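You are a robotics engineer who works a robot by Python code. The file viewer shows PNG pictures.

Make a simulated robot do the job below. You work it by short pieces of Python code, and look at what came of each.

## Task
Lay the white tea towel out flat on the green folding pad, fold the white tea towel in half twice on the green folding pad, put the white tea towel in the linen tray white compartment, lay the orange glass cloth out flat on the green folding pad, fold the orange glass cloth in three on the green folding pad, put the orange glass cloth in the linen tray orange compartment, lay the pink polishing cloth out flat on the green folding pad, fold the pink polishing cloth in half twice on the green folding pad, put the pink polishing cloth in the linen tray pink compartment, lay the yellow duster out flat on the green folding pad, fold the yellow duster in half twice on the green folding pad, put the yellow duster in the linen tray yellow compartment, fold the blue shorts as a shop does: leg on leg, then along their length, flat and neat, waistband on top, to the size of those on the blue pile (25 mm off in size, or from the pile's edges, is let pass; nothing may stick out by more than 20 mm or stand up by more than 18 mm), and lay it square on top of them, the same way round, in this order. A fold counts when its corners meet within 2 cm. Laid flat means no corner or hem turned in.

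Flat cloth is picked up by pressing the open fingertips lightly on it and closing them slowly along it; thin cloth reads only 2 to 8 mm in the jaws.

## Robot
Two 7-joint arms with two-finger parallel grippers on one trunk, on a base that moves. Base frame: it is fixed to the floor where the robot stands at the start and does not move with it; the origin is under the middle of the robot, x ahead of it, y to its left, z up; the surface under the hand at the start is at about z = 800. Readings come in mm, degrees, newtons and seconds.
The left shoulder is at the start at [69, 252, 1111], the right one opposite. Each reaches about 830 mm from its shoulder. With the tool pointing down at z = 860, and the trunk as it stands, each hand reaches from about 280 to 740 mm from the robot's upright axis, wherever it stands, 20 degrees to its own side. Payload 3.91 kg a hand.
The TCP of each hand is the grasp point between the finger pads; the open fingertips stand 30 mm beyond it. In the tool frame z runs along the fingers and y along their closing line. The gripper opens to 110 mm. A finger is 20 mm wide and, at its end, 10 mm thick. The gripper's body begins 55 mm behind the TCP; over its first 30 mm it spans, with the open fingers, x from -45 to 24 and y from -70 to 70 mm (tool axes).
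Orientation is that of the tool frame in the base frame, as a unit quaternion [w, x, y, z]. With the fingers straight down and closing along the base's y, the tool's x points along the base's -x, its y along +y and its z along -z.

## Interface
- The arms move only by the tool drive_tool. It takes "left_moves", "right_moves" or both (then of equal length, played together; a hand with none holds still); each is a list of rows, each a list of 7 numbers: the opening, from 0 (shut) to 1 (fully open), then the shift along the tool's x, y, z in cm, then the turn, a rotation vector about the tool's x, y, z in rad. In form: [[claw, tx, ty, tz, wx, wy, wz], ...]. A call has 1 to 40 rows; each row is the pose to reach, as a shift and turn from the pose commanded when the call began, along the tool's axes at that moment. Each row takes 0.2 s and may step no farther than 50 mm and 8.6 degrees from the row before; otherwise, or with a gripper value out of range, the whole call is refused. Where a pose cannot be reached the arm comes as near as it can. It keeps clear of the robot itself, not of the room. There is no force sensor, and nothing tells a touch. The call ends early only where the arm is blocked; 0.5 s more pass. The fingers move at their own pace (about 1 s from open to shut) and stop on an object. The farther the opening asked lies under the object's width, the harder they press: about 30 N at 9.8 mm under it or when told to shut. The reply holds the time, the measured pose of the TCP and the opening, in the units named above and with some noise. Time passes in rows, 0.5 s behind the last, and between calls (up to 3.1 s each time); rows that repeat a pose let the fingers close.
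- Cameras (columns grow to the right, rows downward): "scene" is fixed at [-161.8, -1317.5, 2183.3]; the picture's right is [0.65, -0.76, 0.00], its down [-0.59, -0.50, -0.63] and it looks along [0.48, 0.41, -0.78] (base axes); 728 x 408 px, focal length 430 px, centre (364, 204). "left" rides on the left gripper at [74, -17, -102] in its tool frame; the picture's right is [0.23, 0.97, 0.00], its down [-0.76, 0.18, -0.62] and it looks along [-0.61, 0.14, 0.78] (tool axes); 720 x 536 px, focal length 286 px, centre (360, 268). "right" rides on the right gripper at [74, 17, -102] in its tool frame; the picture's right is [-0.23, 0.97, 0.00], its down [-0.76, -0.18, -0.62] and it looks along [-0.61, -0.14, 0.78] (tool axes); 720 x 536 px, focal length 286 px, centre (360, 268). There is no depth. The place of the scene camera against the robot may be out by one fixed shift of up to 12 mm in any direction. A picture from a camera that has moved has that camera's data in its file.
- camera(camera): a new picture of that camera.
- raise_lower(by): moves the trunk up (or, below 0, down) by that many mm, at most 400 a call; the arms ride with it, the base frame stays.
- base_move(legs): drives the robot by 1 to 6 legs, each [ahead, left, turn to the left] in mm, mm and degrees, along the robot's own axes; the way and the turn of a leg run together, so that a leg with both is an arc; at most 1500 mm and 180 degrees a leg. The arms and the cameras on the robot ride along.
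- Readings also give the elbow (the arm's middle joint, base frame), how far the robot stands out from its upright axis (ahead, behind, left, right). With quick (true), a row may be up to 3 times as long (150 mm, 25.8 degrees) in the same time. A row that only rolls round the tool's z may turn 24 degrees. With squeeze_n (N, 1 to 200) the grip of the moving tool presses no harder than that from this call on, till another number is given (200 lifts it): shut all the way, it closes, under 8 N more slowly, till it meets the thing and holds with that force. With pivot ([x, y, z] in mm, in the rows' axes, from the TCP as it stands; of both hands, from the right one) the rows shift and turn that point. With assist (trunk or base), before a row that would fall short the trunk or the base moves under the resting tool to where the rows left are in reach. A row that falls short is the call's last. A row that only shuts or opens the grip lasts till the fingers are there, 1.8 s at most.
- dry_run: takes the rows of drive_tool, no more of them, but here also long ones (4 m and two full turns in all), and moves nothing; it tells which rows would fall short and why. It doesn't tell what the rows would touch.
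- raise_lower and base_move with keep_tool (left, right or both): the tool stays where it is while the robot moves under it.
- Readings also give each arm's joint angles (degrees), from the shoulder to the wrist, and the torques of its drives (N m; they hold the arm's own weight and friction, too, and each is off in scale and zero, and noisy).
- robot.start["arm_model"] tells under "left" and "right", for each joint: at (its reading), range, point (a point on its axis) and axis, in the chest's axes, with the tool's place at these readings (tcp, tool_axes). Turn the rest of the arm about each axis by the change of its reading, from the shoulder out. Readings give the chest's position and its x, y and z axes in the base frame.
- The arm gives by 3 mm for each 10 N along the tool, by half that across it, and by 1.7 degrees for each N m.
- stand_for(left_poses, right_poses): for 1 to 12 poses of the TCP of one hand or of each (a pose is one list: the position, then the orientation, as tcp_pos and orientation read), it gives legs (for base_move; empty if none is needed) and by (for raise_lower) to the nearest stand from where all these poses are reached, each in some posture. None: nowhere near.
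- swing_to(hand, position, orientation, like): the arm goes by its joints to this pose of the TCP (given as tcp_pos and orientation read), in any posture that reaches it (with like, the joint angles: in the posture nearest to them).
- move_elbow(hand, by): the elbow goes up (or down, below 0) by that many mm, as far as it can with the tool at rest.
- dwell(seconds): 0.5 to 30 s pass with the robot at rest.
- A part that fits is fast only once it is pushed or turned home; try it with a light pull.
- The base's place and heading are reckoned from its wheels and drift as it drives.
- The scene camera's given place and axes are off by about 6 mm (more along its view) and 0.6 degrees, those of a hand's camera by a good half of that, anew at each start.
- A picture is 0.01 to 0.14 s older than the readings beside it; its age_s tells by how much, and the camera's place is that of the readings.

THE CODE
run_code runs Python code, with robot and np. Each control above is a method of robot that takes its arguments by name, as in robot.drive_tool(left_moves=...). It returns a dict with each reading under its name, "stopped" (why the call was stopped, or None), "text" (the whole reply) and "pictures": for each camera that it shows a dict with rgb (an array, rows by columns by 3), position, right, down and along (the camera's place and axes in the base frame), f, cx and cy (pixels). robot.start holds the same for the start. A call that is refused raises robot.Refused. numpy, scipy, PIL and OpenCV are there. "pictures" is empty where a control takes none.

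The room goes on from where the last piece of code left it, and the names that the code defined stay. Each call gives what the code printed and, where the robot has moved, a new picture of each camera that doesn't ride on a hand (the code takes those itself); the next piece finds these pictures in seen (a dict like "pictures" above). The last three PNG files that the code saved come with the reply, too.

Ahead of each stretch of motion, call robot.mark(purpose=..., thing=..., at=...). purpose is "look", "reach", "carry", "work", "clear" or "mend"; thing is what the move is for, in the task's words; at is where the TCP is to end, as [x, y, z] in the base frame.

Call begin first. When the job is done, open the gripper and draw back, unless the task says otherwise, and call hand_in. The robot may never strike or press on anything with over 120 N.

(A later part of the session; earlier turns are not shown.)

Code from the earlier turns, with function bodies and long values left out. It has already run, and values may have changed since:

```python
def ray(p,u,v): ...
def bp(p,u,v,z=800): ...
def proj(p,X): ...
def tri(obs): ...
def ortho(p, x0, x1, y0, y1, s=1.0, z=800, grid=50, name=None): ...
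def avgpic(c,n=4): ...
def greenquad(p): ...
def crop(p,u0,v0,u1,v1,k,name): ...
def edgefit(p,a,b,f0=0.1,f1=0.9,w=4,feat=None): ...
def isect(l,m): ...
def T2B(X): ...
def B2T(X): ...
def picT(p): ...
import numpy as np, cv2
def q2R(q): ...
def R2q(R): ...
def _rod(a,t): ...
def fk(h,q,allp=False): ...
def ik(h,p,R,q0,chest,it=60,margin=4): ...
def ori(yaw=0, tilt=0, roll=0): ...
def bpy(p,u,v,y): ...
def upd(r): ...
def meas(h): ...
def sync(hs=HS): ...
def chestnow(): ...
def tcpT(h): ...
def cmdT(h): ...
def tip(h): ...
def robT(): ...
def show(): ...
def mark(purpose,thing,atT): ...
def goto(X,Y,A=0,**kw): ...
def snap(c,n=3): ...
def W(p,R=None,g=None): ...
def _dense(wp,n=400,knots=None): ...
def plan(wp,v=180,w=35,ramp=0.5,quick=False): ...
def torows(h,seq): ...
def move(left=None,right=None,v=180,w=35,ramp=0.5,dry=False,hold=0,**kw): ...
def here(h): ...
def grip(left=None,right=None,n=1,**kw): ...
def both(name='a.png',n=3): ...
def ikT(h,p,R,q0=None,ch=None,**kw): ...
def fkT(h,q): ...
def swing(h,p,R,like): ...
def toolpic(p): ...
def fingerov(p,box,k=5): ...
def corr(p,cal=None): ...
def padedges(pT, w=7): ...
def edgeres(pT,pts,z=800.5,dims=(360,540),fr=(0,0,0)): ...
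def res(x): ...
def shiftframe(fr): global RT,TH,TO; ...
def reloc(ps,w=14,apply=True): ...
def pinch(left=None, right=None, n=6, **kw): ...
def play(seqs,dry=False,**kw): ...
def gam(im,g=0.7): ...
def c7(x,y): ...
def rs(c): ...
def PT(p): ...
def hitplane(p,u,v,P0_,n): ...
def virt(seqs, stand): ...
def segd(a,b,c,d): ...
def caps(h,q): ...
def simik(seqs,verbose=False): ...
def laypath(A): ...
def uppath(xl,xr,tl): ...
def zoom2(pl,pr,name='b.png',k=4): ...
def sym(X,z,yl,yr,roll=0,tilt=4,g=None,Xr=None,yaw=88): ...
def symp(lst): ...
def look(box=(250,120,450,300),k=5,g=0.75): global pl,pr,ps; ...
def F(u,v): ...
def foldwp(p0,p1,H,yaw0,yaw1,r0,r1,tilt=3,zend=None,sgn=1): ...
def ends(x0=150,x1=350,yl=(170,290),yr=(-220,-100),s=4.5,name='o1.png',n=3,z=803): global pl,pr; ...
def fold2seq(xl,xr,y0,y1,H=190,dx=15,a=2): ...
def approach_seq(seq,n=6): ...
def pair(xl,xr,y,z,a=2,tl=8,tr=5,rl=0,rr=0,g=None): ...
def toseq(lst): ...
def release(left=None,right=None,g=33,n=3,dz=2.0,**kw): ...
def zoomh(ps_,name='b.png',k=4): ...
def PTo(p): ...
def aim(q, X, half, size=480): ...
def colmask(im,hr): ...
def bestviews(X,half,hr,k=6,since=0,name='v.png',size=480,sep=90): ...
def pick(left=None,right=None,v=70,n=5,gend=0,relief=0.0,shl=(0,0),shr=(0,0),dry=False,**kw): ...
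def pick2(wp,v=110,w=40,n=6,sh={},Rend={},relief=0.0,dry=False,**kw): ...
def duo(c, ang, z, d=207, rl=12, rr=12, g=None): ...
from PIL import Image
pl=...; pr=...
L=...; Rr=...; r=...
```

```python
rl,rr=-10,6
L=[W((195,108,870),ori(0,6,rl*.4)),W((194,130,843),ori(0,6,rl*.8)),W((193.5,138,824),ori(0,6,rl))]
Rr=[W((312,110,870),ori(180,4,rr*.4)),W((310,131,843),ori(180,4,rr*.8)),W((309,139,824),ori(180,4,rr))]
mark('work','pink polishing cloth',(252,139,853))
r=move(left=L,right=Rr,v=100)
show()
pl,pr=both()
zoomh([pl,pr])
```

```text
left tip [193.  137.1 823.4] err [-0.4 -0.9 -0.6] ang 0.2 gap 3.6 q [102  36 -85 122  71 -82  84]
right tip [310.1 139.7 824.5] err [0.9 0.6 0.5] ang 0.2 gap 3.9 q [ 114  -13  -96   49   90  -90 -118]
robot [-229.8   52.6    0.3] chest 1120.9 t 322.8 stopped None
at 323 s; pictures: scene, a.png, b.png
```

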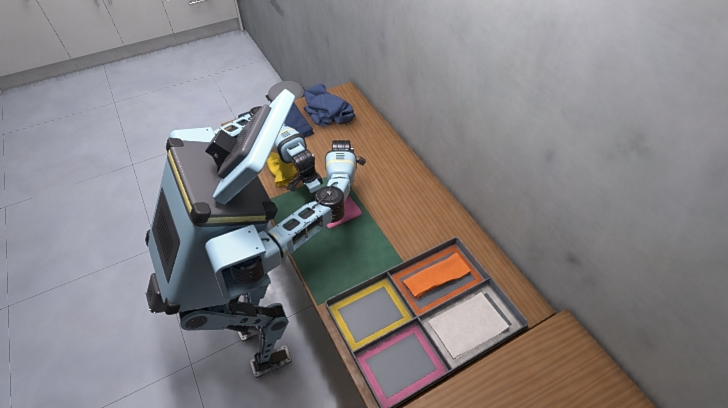

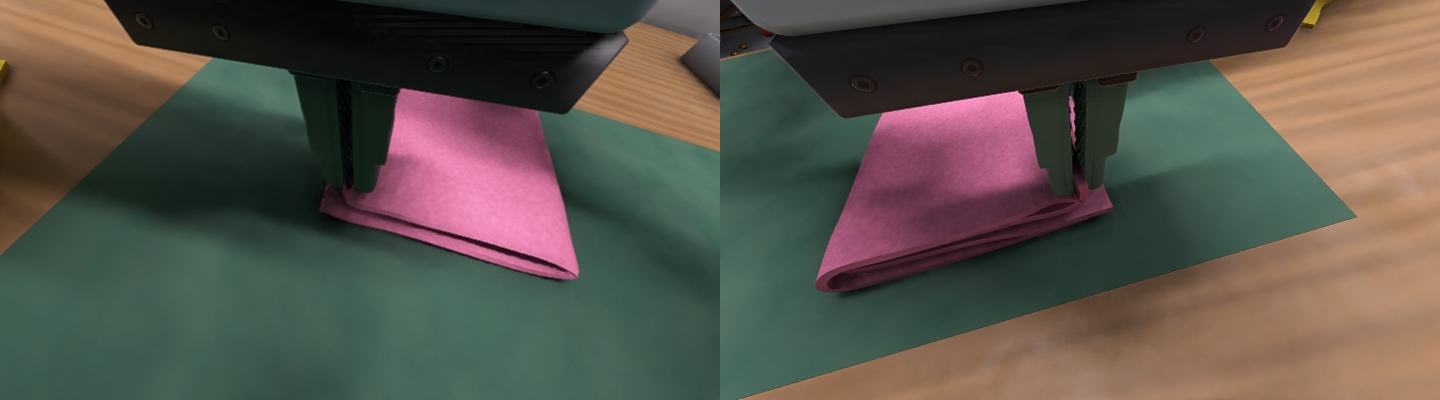

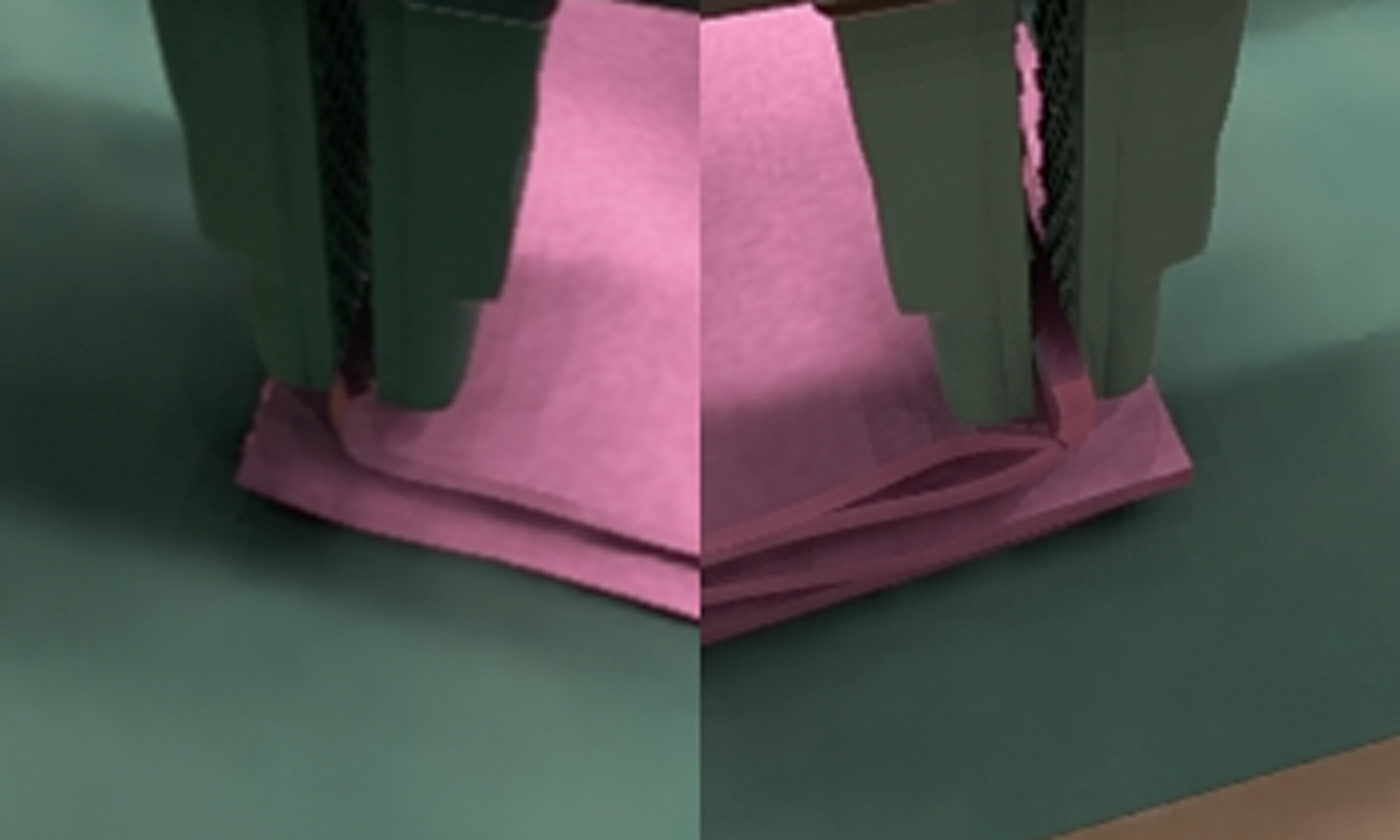

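```python
a=ortho(PT(pl),150,260,-30,190,4,z=808,grid=20,name='o1.png')
b=ortho(PT(pr),260,360,-30,190,4,z=808,grid=20,name='o2.png')
```

```text
at 323 s; pictures: o1.png, o2.png
```

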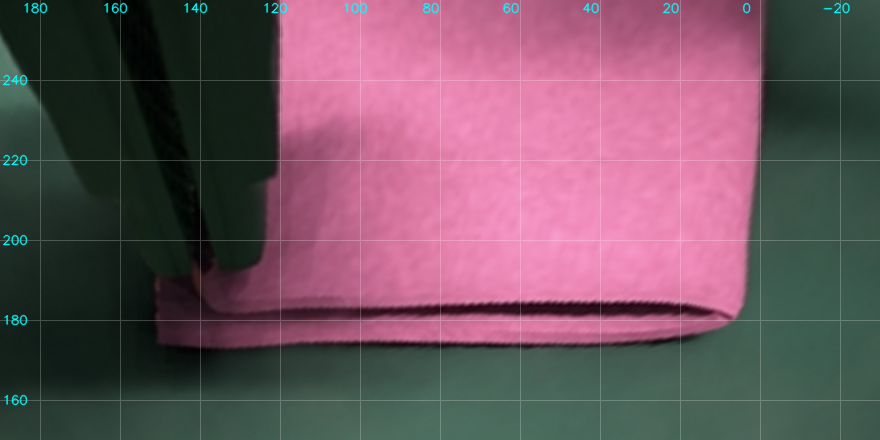

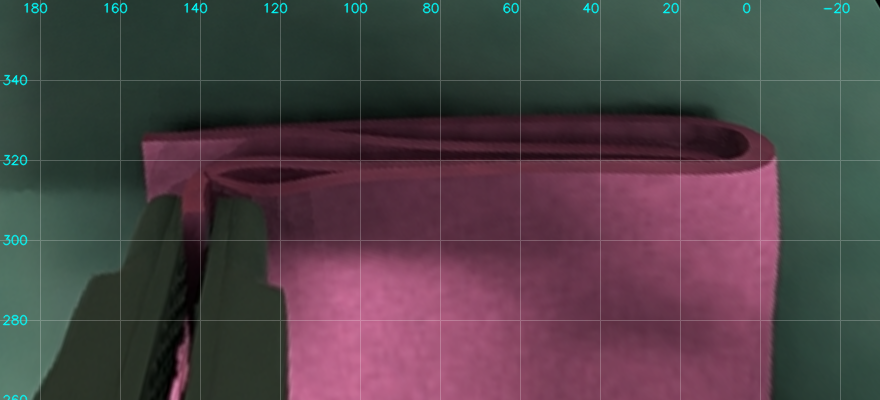

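```python
mark('work','pink polishing cloth',(252,144,852))
move(left=[W((193,141,822),ori(0,6,-10))],right=[W((310,145,823),ori(180,4,6))],v=50)
mark('clear','pink polishing cloth',(252,150,900))
release((0,8),(0,8))
move(left=[W((190,152,875),ori(0,8,-4),34)],right=[W((314,150,875),ori(180,6,0),34)],v=120)
show()
pl,pr=both()
zoomh([pl,pr])
```

```text
left tip [190.6 151.7 873.9] err [ 0.5 -0.4 -1.1] ang 0.3 gap 33.6 q [109  35 -83 125  76 -91  88]
right tip [315.1 150.3 876.6] err [1.2 0.3 1.6] ang 0.2 gap 33.4 q [ 115  -11  -86   49   90  -94 -120]
robot [-229.8   52.6    0.3] chest 1119.8 t 326.6 stopped None
at 327 s; pictures: scene, a.png, b.png
```

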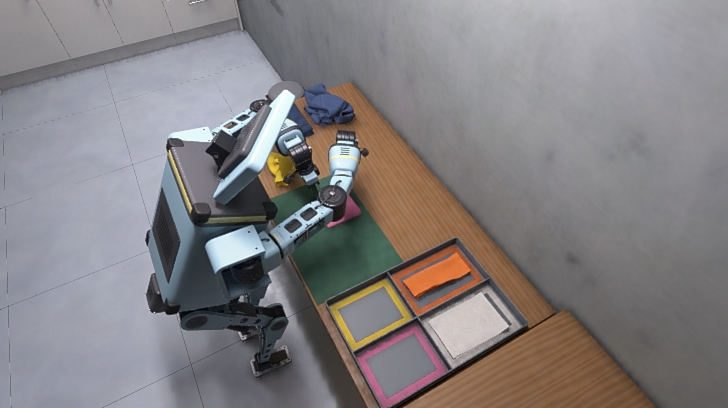

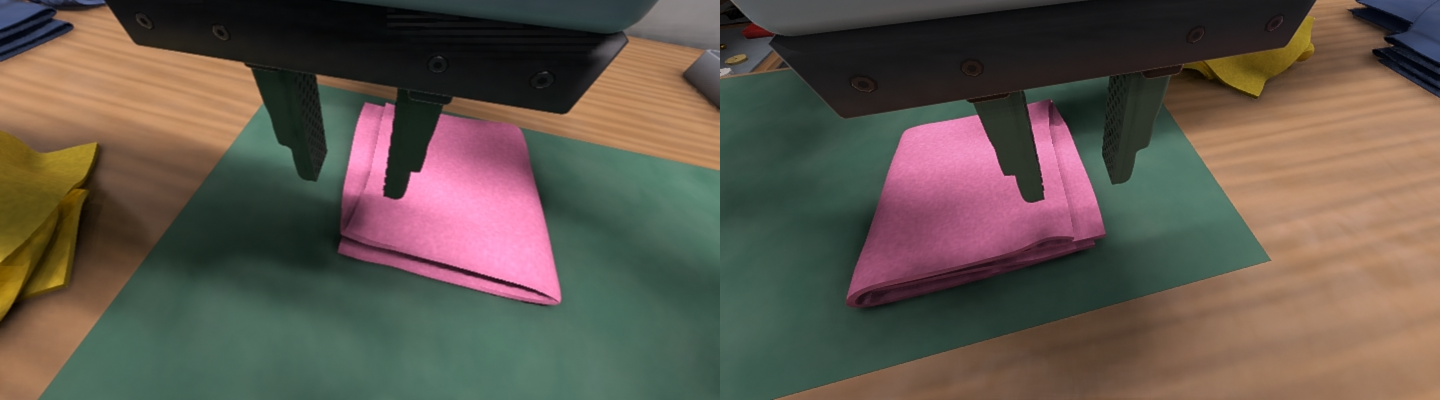

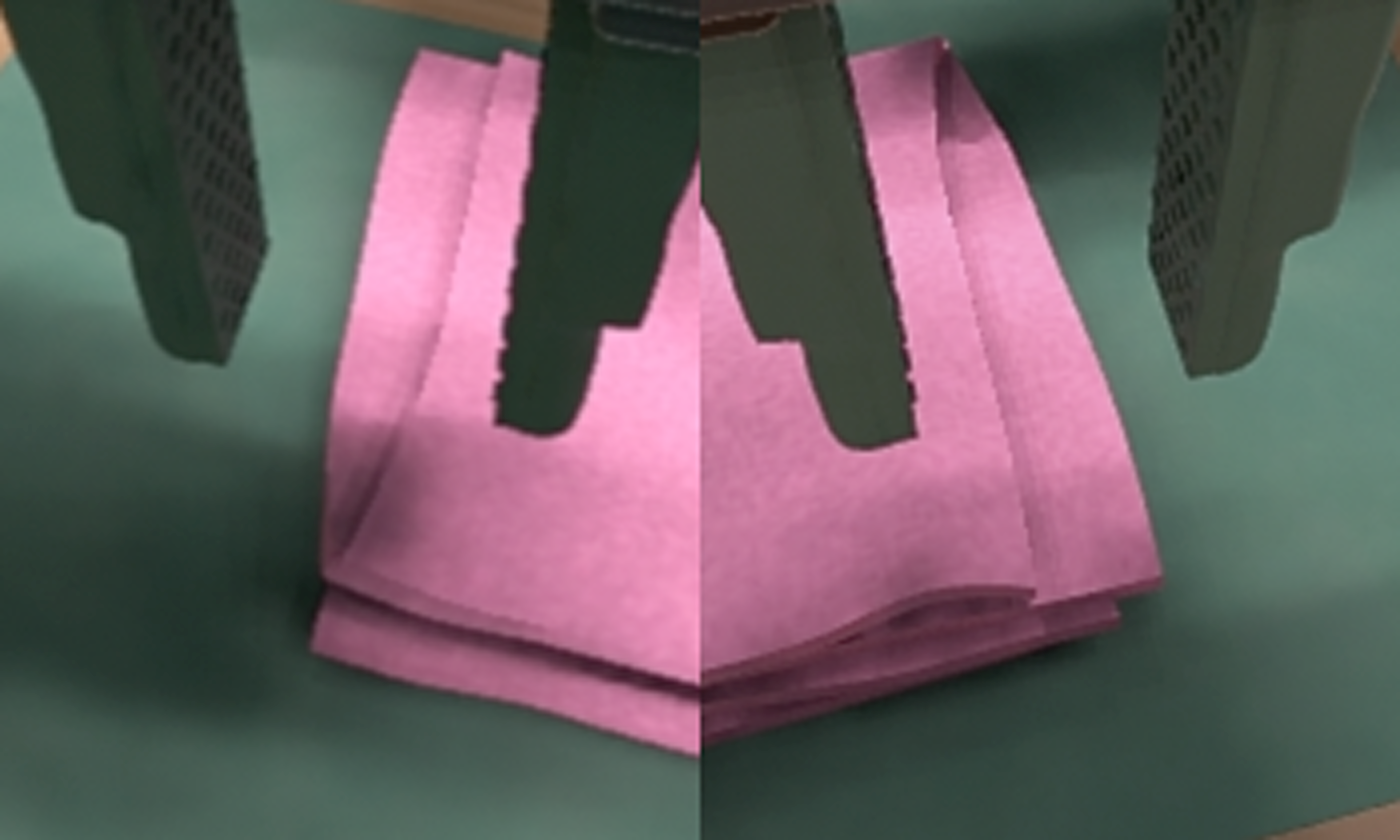

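```python
a=ortho(PT(pl),150,360,-30,190,3.5,z=814,grid=20,name='o1.png')
b=ortho(PT(pr),270,360,90,190,9,z=814,grid=10,name='o2.png')
crop(pr,290,240,400,330,9,'c.png')
```

```text
at 327 s; pictures: o1.png, o2.png, c.png
```

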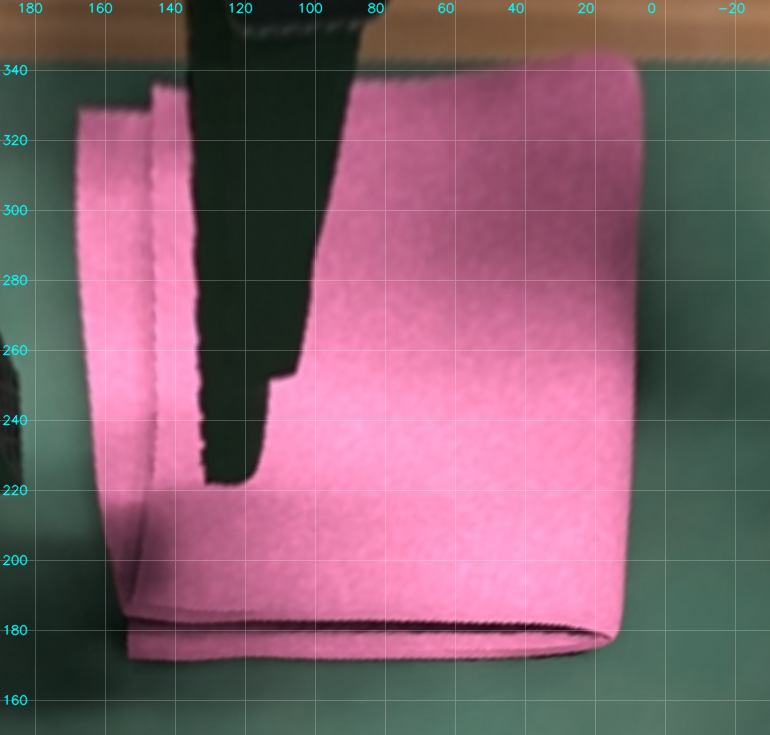

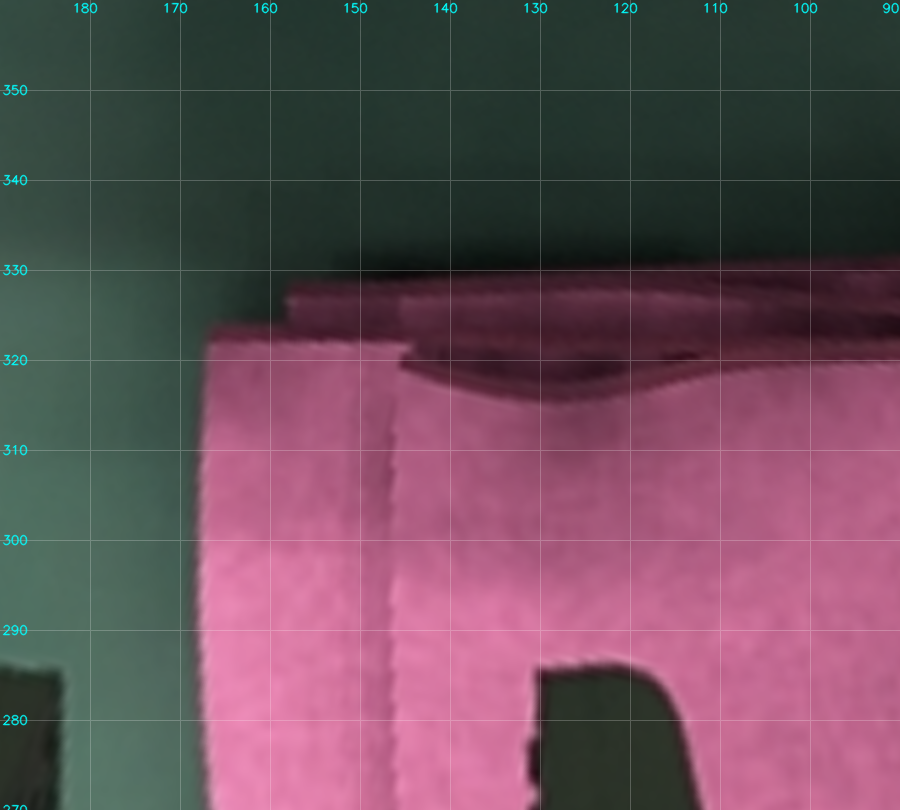

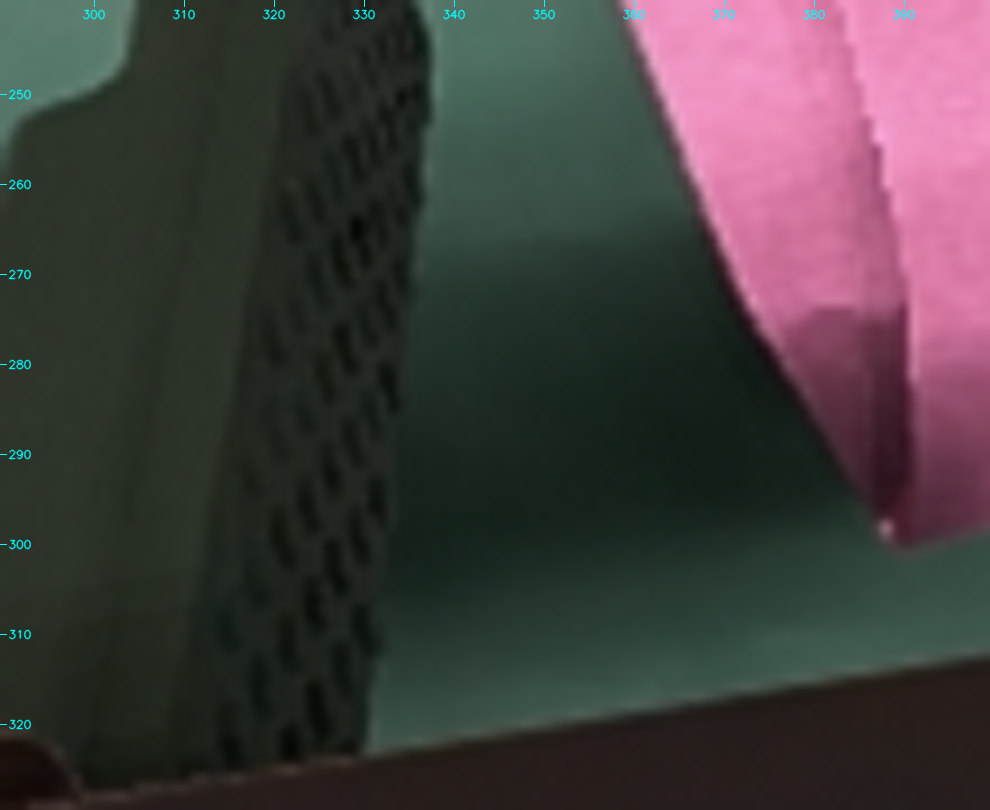

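```python
ql,qr=PT(pl),PT(pr)
def tri_o(obs):
    o=[]
    for q,X in obs:
        u=proj(q,np.array(X,float)); o.append((q,u[0],u[1]))
    return tri(o)
print(tri_o([(ql,(336,146,814)),(qr,(319.5,145.5,814))]))
print(tri_o([(ql,(329,167,814)),(qr,(322,167,814))]))
b=ortho(qr,290,360,-20,180,6,z=812,grid=20,name='o2.png')
im=Image.open('o2.png').convert('RGB'); Image.fromarray(gam(np.array(im),0.55)).save('o2.png')
```

```text
(array([323.70616402, 145.39103217, 823.31369846]), [array([-0.4, -0.1]), array([-0.6,  0.1])])
(array([323.78786302, 166.36789333, 818.06858899]), [array([-0.1, -0. ]), array([-0.1, -0. ])])
at 327 s; pictures: o2.png
```

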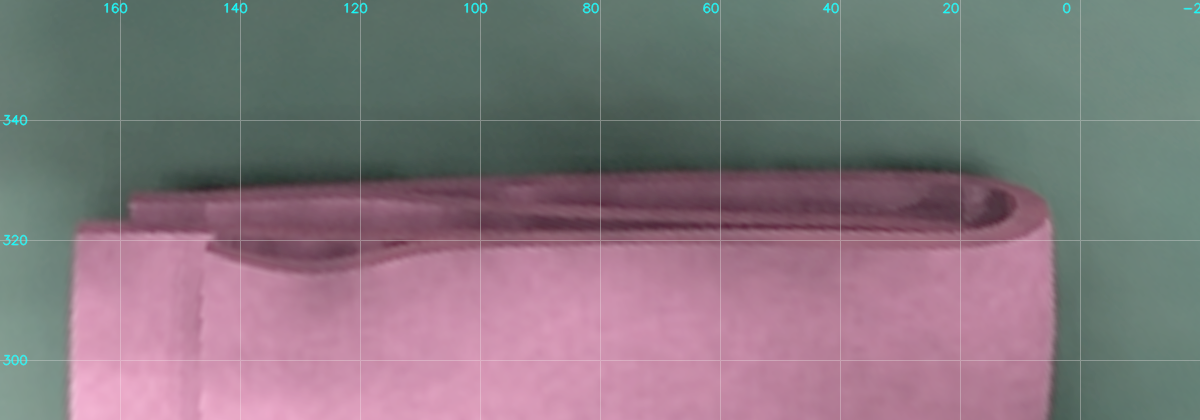

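```python
mark('mend','pink polishing cloth',(309,128,846))
Rr=ori(180,3,4)
seq=[W((310,130,840),Rr,55),W((309,127.5,816.5),Rr,55)]
r=move(right=seq,v=90,dry=True)
r=move(right=seq,v=90)
show()
pl,pr=both()
zoomh([pl,pr])
```

```text
DRY 7 every row is in reach
left tip [190.5 151.8 873.8] err [ 0.4 -0.2 -1.2] ang 0.3 gap 33.6 q [109  35 -83 125  76 -91  88]
right tip [309.2 128.2 817.2] err [0.3 0.7 0.7] ang 0.2 gap 54.5 q [ 110   -8  -90   55   84  -91 -116]
robot [-229.8   52.6    0.3] chest 1119.8 t 328.2 stopped None
at 328 s; pictures: scene, a.png, b.png
```

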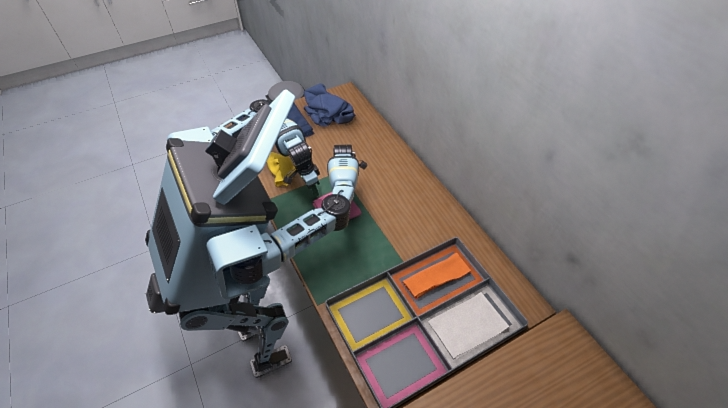

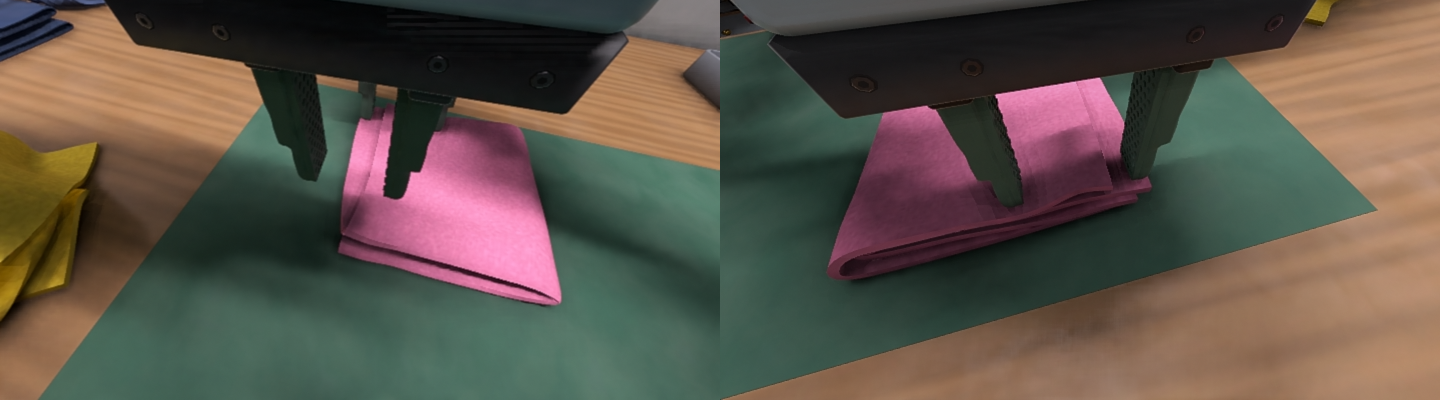

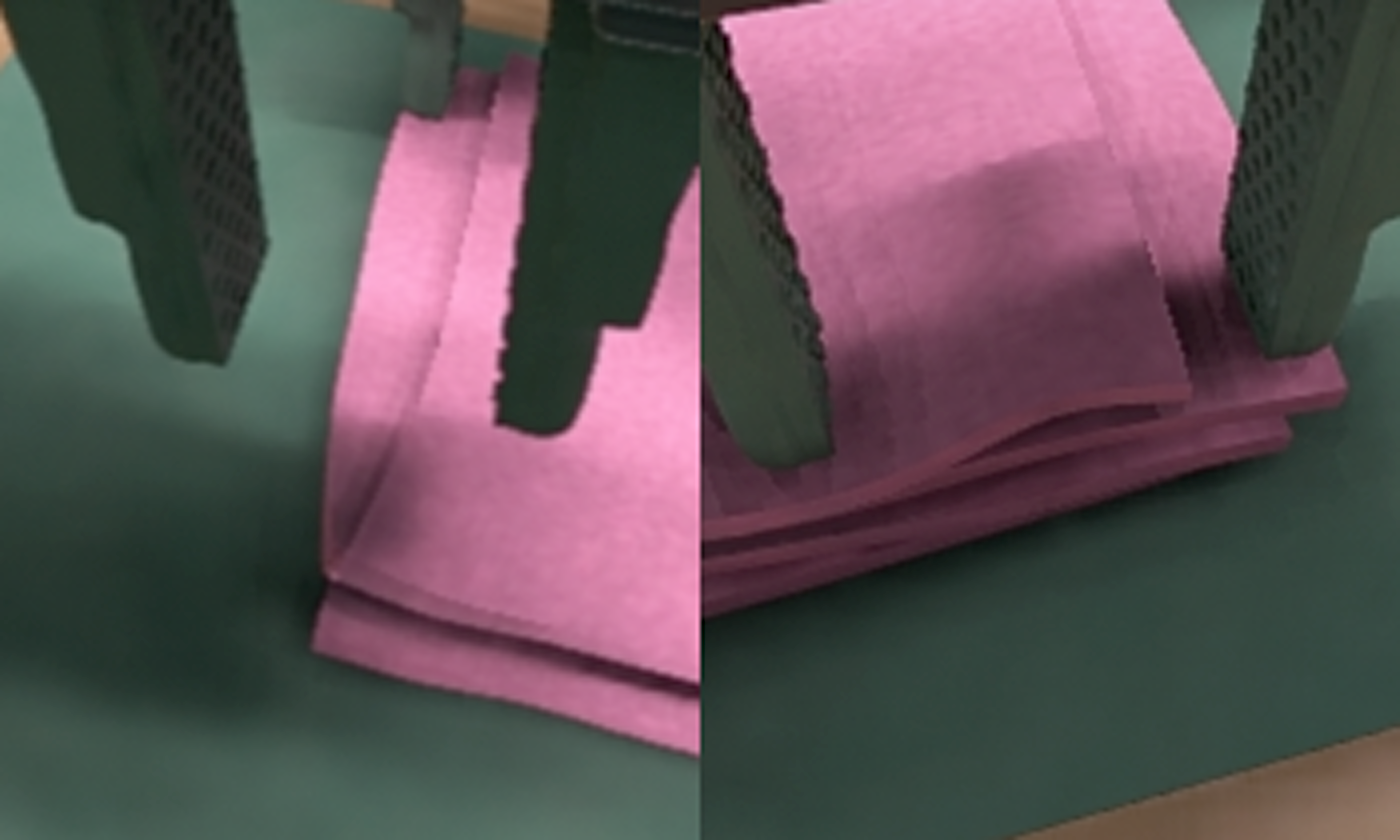

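```python
mark('mend','pink polishing cloth',(309,130,845))
Rr=ori(180,3,4)
import types
seq=[W((309,128.3,815),Rr,50.5),W((309,129.2,815),Rr,46),W((309,130,815),Rr,41)]
s=plan({'right':seq},v=8)
print(type(s), {k:len(v) for k,v in s.items()} if isinstance(s,dict) else len(s))
print(s['right'][0])
print([ (np.round(a[0],1), a[2]) for a in s['right']])
```

```text
<class 'dict'> {'right': 5}
(array([309.        , 127.53545586, 816.21972981]), array([[ 9.98629535e-01,  3.65077176e-03, -5.22084685e-02],
       [-1.28369537e-16, -9.97564050e-01, -6.97564737e-02],
       [-5.23359562e-02,  6.96608749e-02, -9.96196923e-01]]), 54.478911596930686)
[(array([309. , 127.5, 816.2]), 54.478911596930686), (array([309. , 127.8, 815.4]), 52.694445965127095), (array([309. , 128.9, 815. ]), 47.496562106335915), (array([309. , 129.7, 815. ]), 42.748074800982714), (array([309., 130., 815.]), 41.0)]
at 328 s; pictures: none, as the robot has not moved
```

```python
seqs={'right':[(np.array([309,128.0,815.]),Rr,54.5),(np.array([309,128.6,815.]),Rr,50),(np.array([309,129.3,815.]),Rr,45.5),(np.array([309,130,815.]),Rr,41)]}
r=play(seqs)
show()
pl,pr=both()
zoomh([pl,pr])
b=ortho(PT(pr),290,360,-20,180,6,z=815,grid=20,name='o2.png')
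```

```text
left tip [190.4 151.7 873.8] err [ 0.3 -0.3 -1.2] ang 0.3 gap 33.6 q [109  35 -83 125  76 -91  88]
right tip [308.9 130.  814.8] err [-0.   0.2 -0.2] ang 0.4 gap 39.0 q [ 110   -9  -91   54   84  -91 -116]
robot [-229.8   52.6    0.3] chest 1119.8 t 334.4 stopped None
at 334 s; pictures: scene, a.png, b.png, o2.png
```

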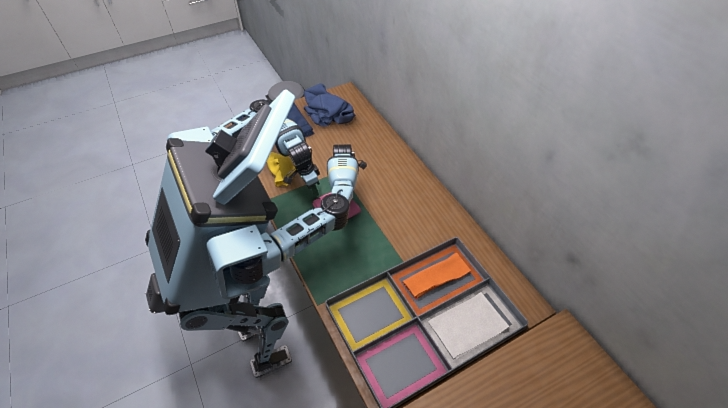

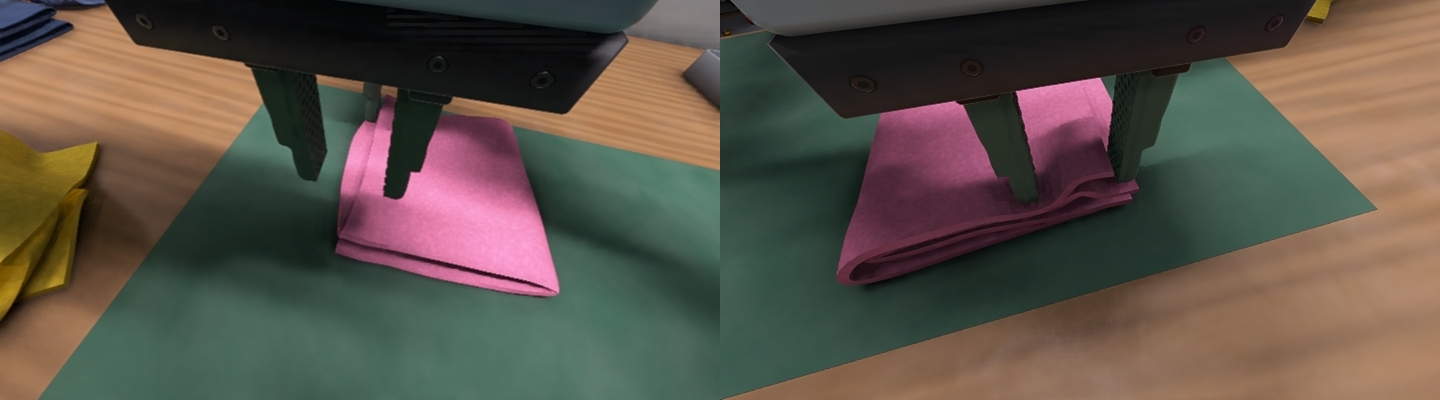

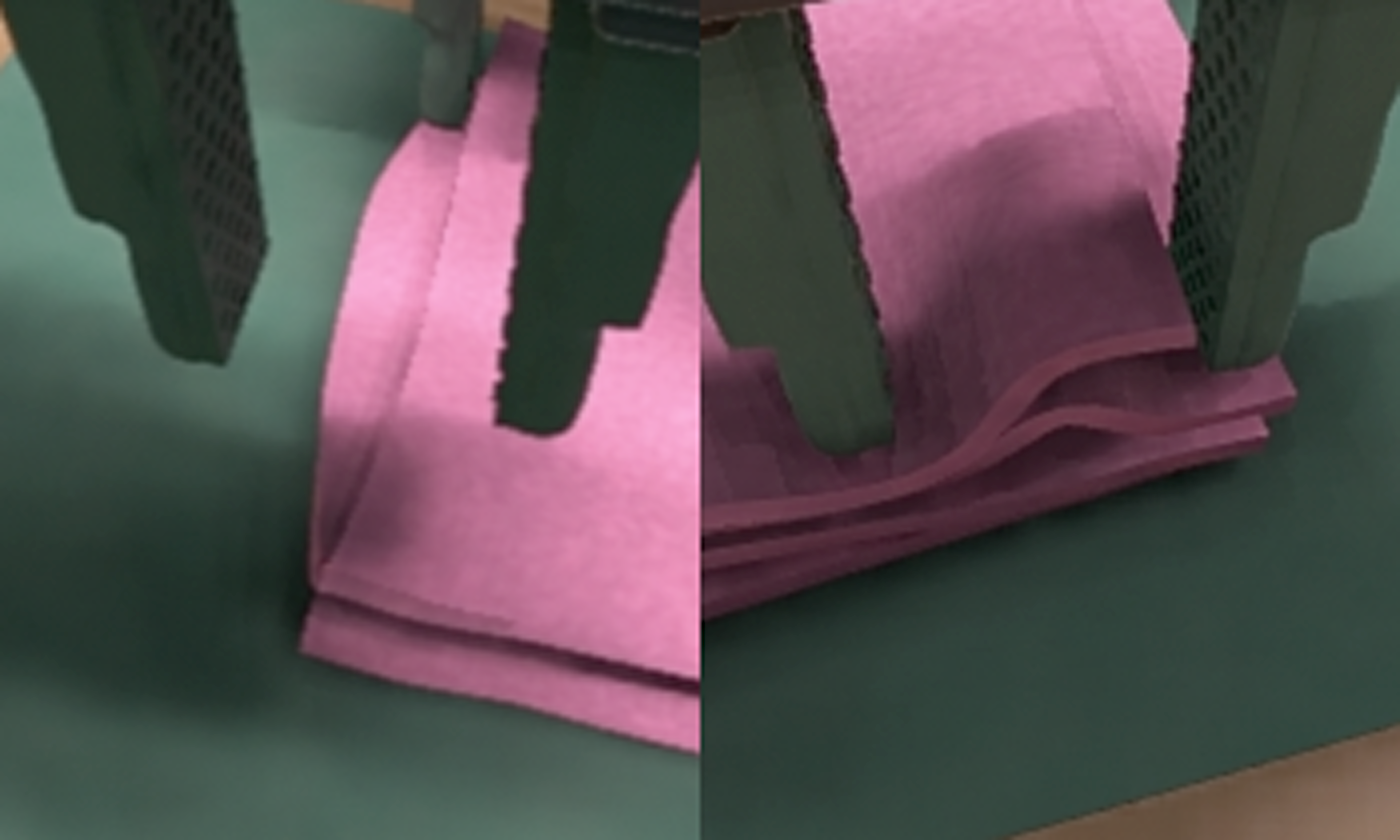

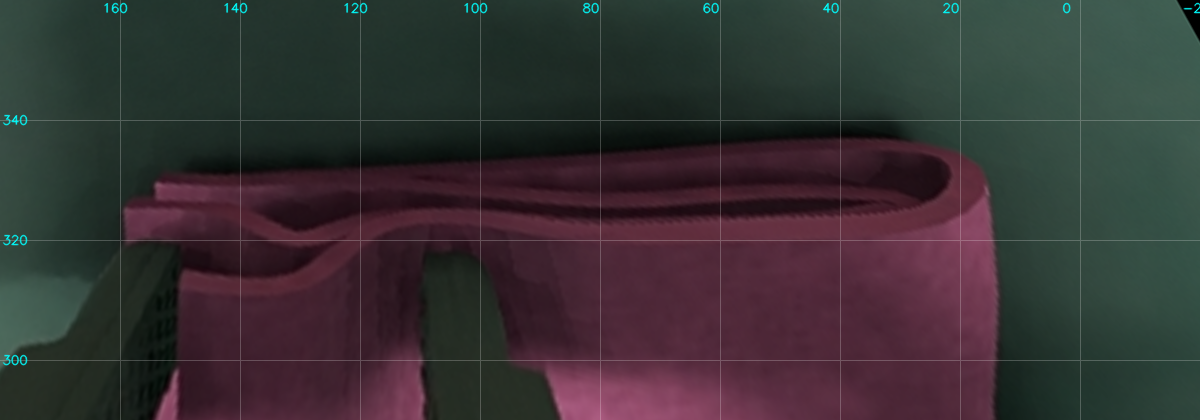

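```python
mark('clear','pink polishing cloth',(312,125,905))
r=move(right=[W((309,130,832),Rr,41),W((313,122,878),ori(180,5,0),44)],v=90)
show()
pl,pr=both()
zoomh([pl,pr])
ql,qr=PT(pl),PT(pr)
a=ortho(ql,150,360,-30,190,3.5,z=818,grid=20,name='o1.png')
b=ortho(qr,280,360,-10,190,6,z=815,grid=20,name='o2.png')
```

```text
left tip [190.5 151.8 873.7] err [ 0.4 -0.3 -1.3] ang 0.3 gap 33.6 q [109  35 -84 125  76 -91  88]
right tip [314.6 121.1 877.9] err [ 1.6 -0.8 -0.1] ang 0.2 gap 44.3 q [ 114   -5  -86   58   88  -94 -117]
robot [-229.8   52.6    0.3] chest 1122.1 t 336.3 stopped None
at 336 s; pictures: scene, b.png, o1.png, o2.png
```

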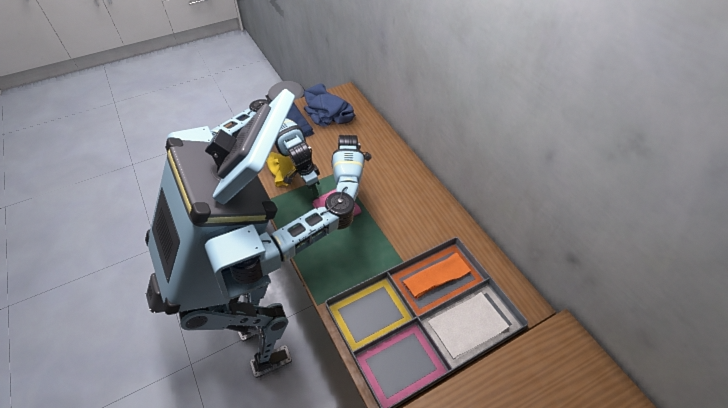

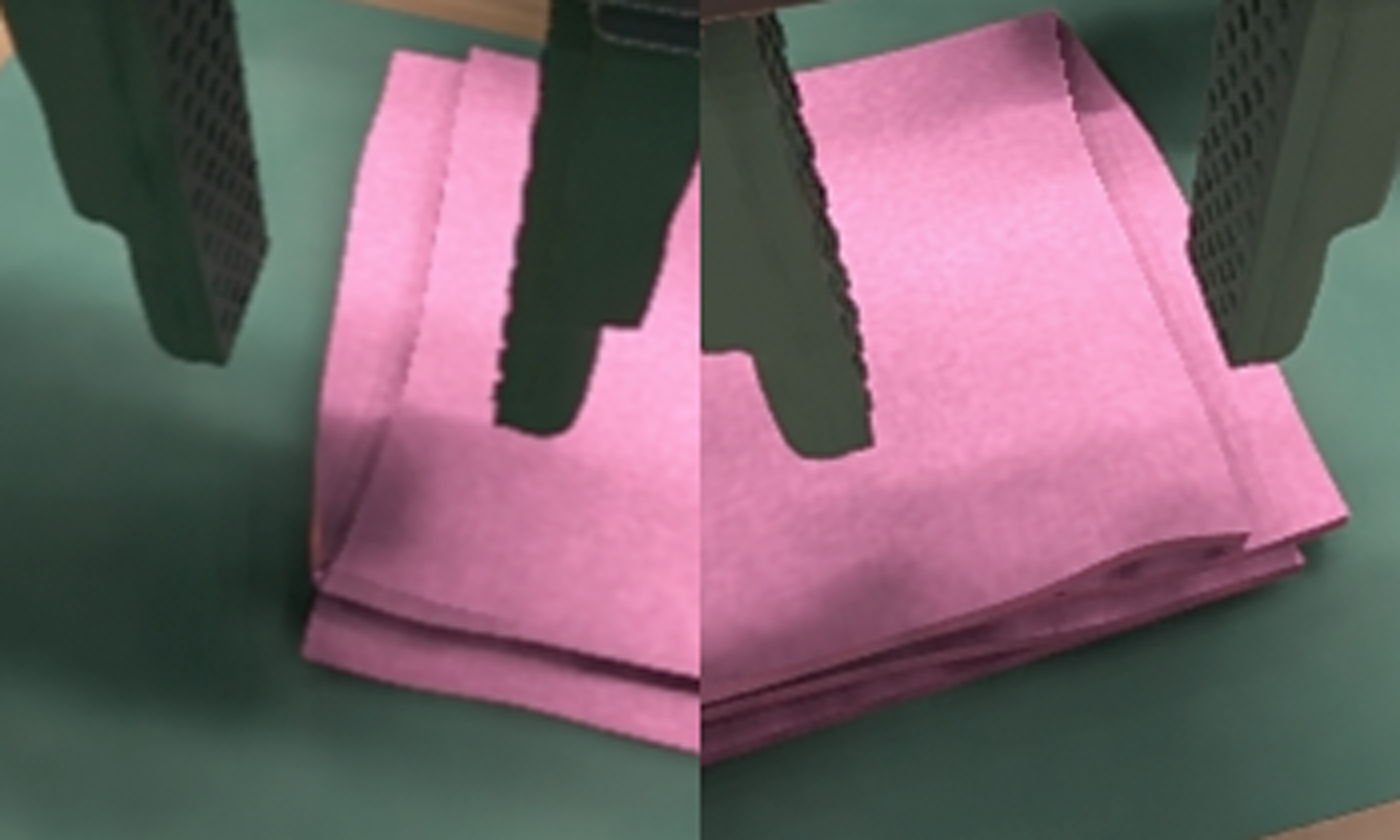

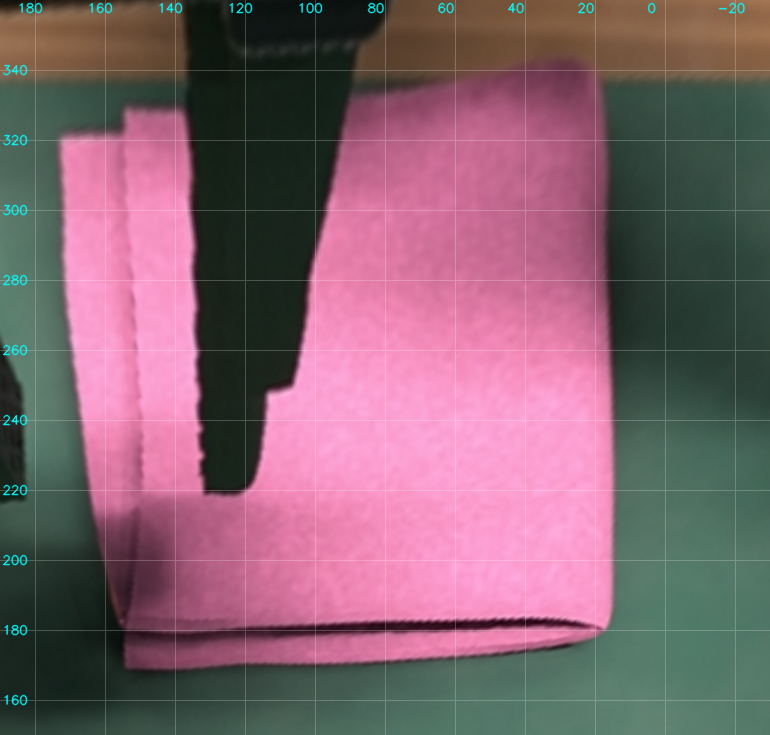

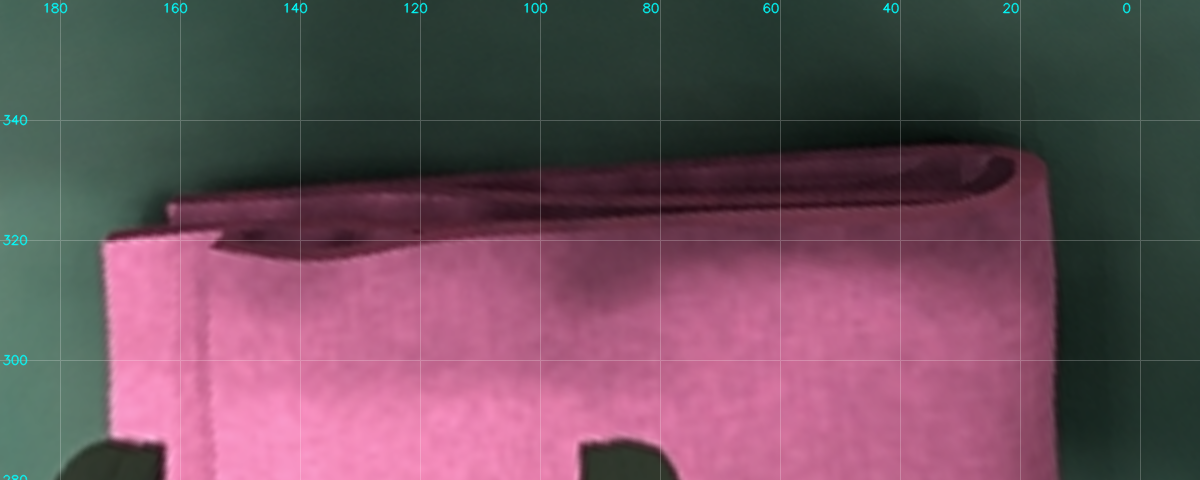

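```python
a=ortho(ql,305,340,140,185,20,z=820,grid=5,name='o1.png')
b=ortho(qr,305,340,120,185,16,z=820,grid=5,name='o2.png')
for n in ['o2.png']:
    im=Image.open(n).convert('RGB'); Image.fromarray(gam(np.array(im),0.6)).save(n)
print(ql['position'],qr['position'])
```

```text
[ 95.98698077 141.78477653 996.12285063] [ 400.19438705  107.34105728 1003.49746672]
at 336 s; pictures: o1.png, o2.png
```

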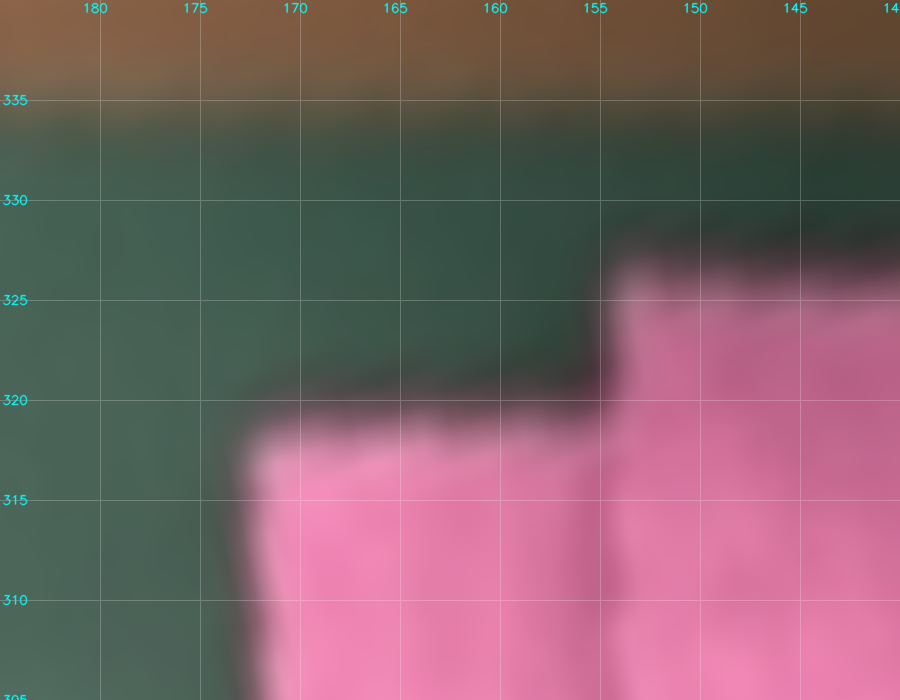

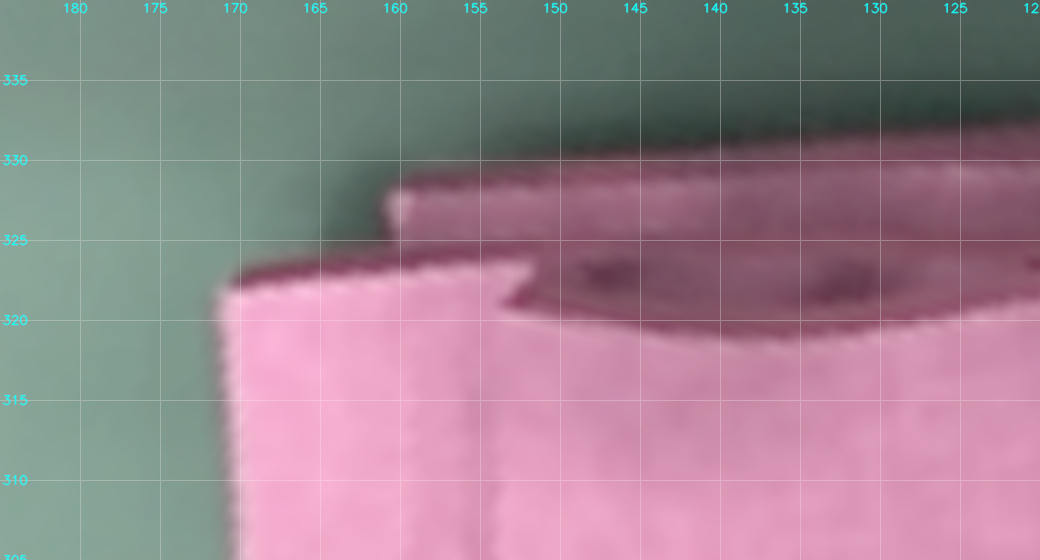

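```python
L=[W((205,200,885),ori(-25,6,0),34),W((270,205,880),ori(-65,5,0),34),W((312,165,858),ori(-90,4,0),34)]
Rr=[W((315,40,895),ori(135,4,0),44),W((290,-25,900),ori(85,4,0),44),W((262,-45,895),ori(35,4,0),44)]
s=plan({'left':L,'right':Rr},160,42)
print(simik(s))
r=play(s,dry=True)
```

```text
(np.float64(0.2990635375098921), np.float64(56.59567694026029))
DRY 20 every row is in reach
at 336 s; pictures: scene
```

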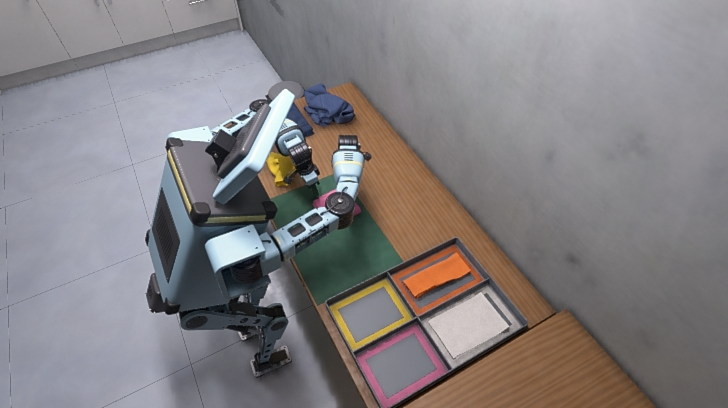

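```python
mark('mend','pink polishing cloth',(312,165,888))
r=play(s)
show()
pl,pr=both()
zoomh([pl,pr])
ql,qr=PT(pl),PT(pr)
a=ortho(ql,280,345,110,190,10,z=815,grid=10,name='o1.png')
im=Image.open('o1.png').convert('RGB'); Image.fromarray(gam(np.array(im),0.6)).save('o1.png')
print(ql['position'],qr['position'])
```

```text
left tip [310.9 162.9 856.6] err [-1.1 -2.1 -1.4] ang 0.2 gap 33.6 q [112  28 -86  91  86 -87 -28]
right tip [262.5 -44.4 895.5] err [0.5 0.6 0.5] ang 0.2 gap 44.3 q [113  31 -82 106  84 -93  39]
robot [-229.8   52.6    0.3] chest 1121.8 t 340.7 stopped None
[291.03440641 248.49541711 984.5162245 ] [ 186.03548618  -80.72475655 1022.41695036]
at 341 s; pictures: scene, a.png, b.png, o1.png
```

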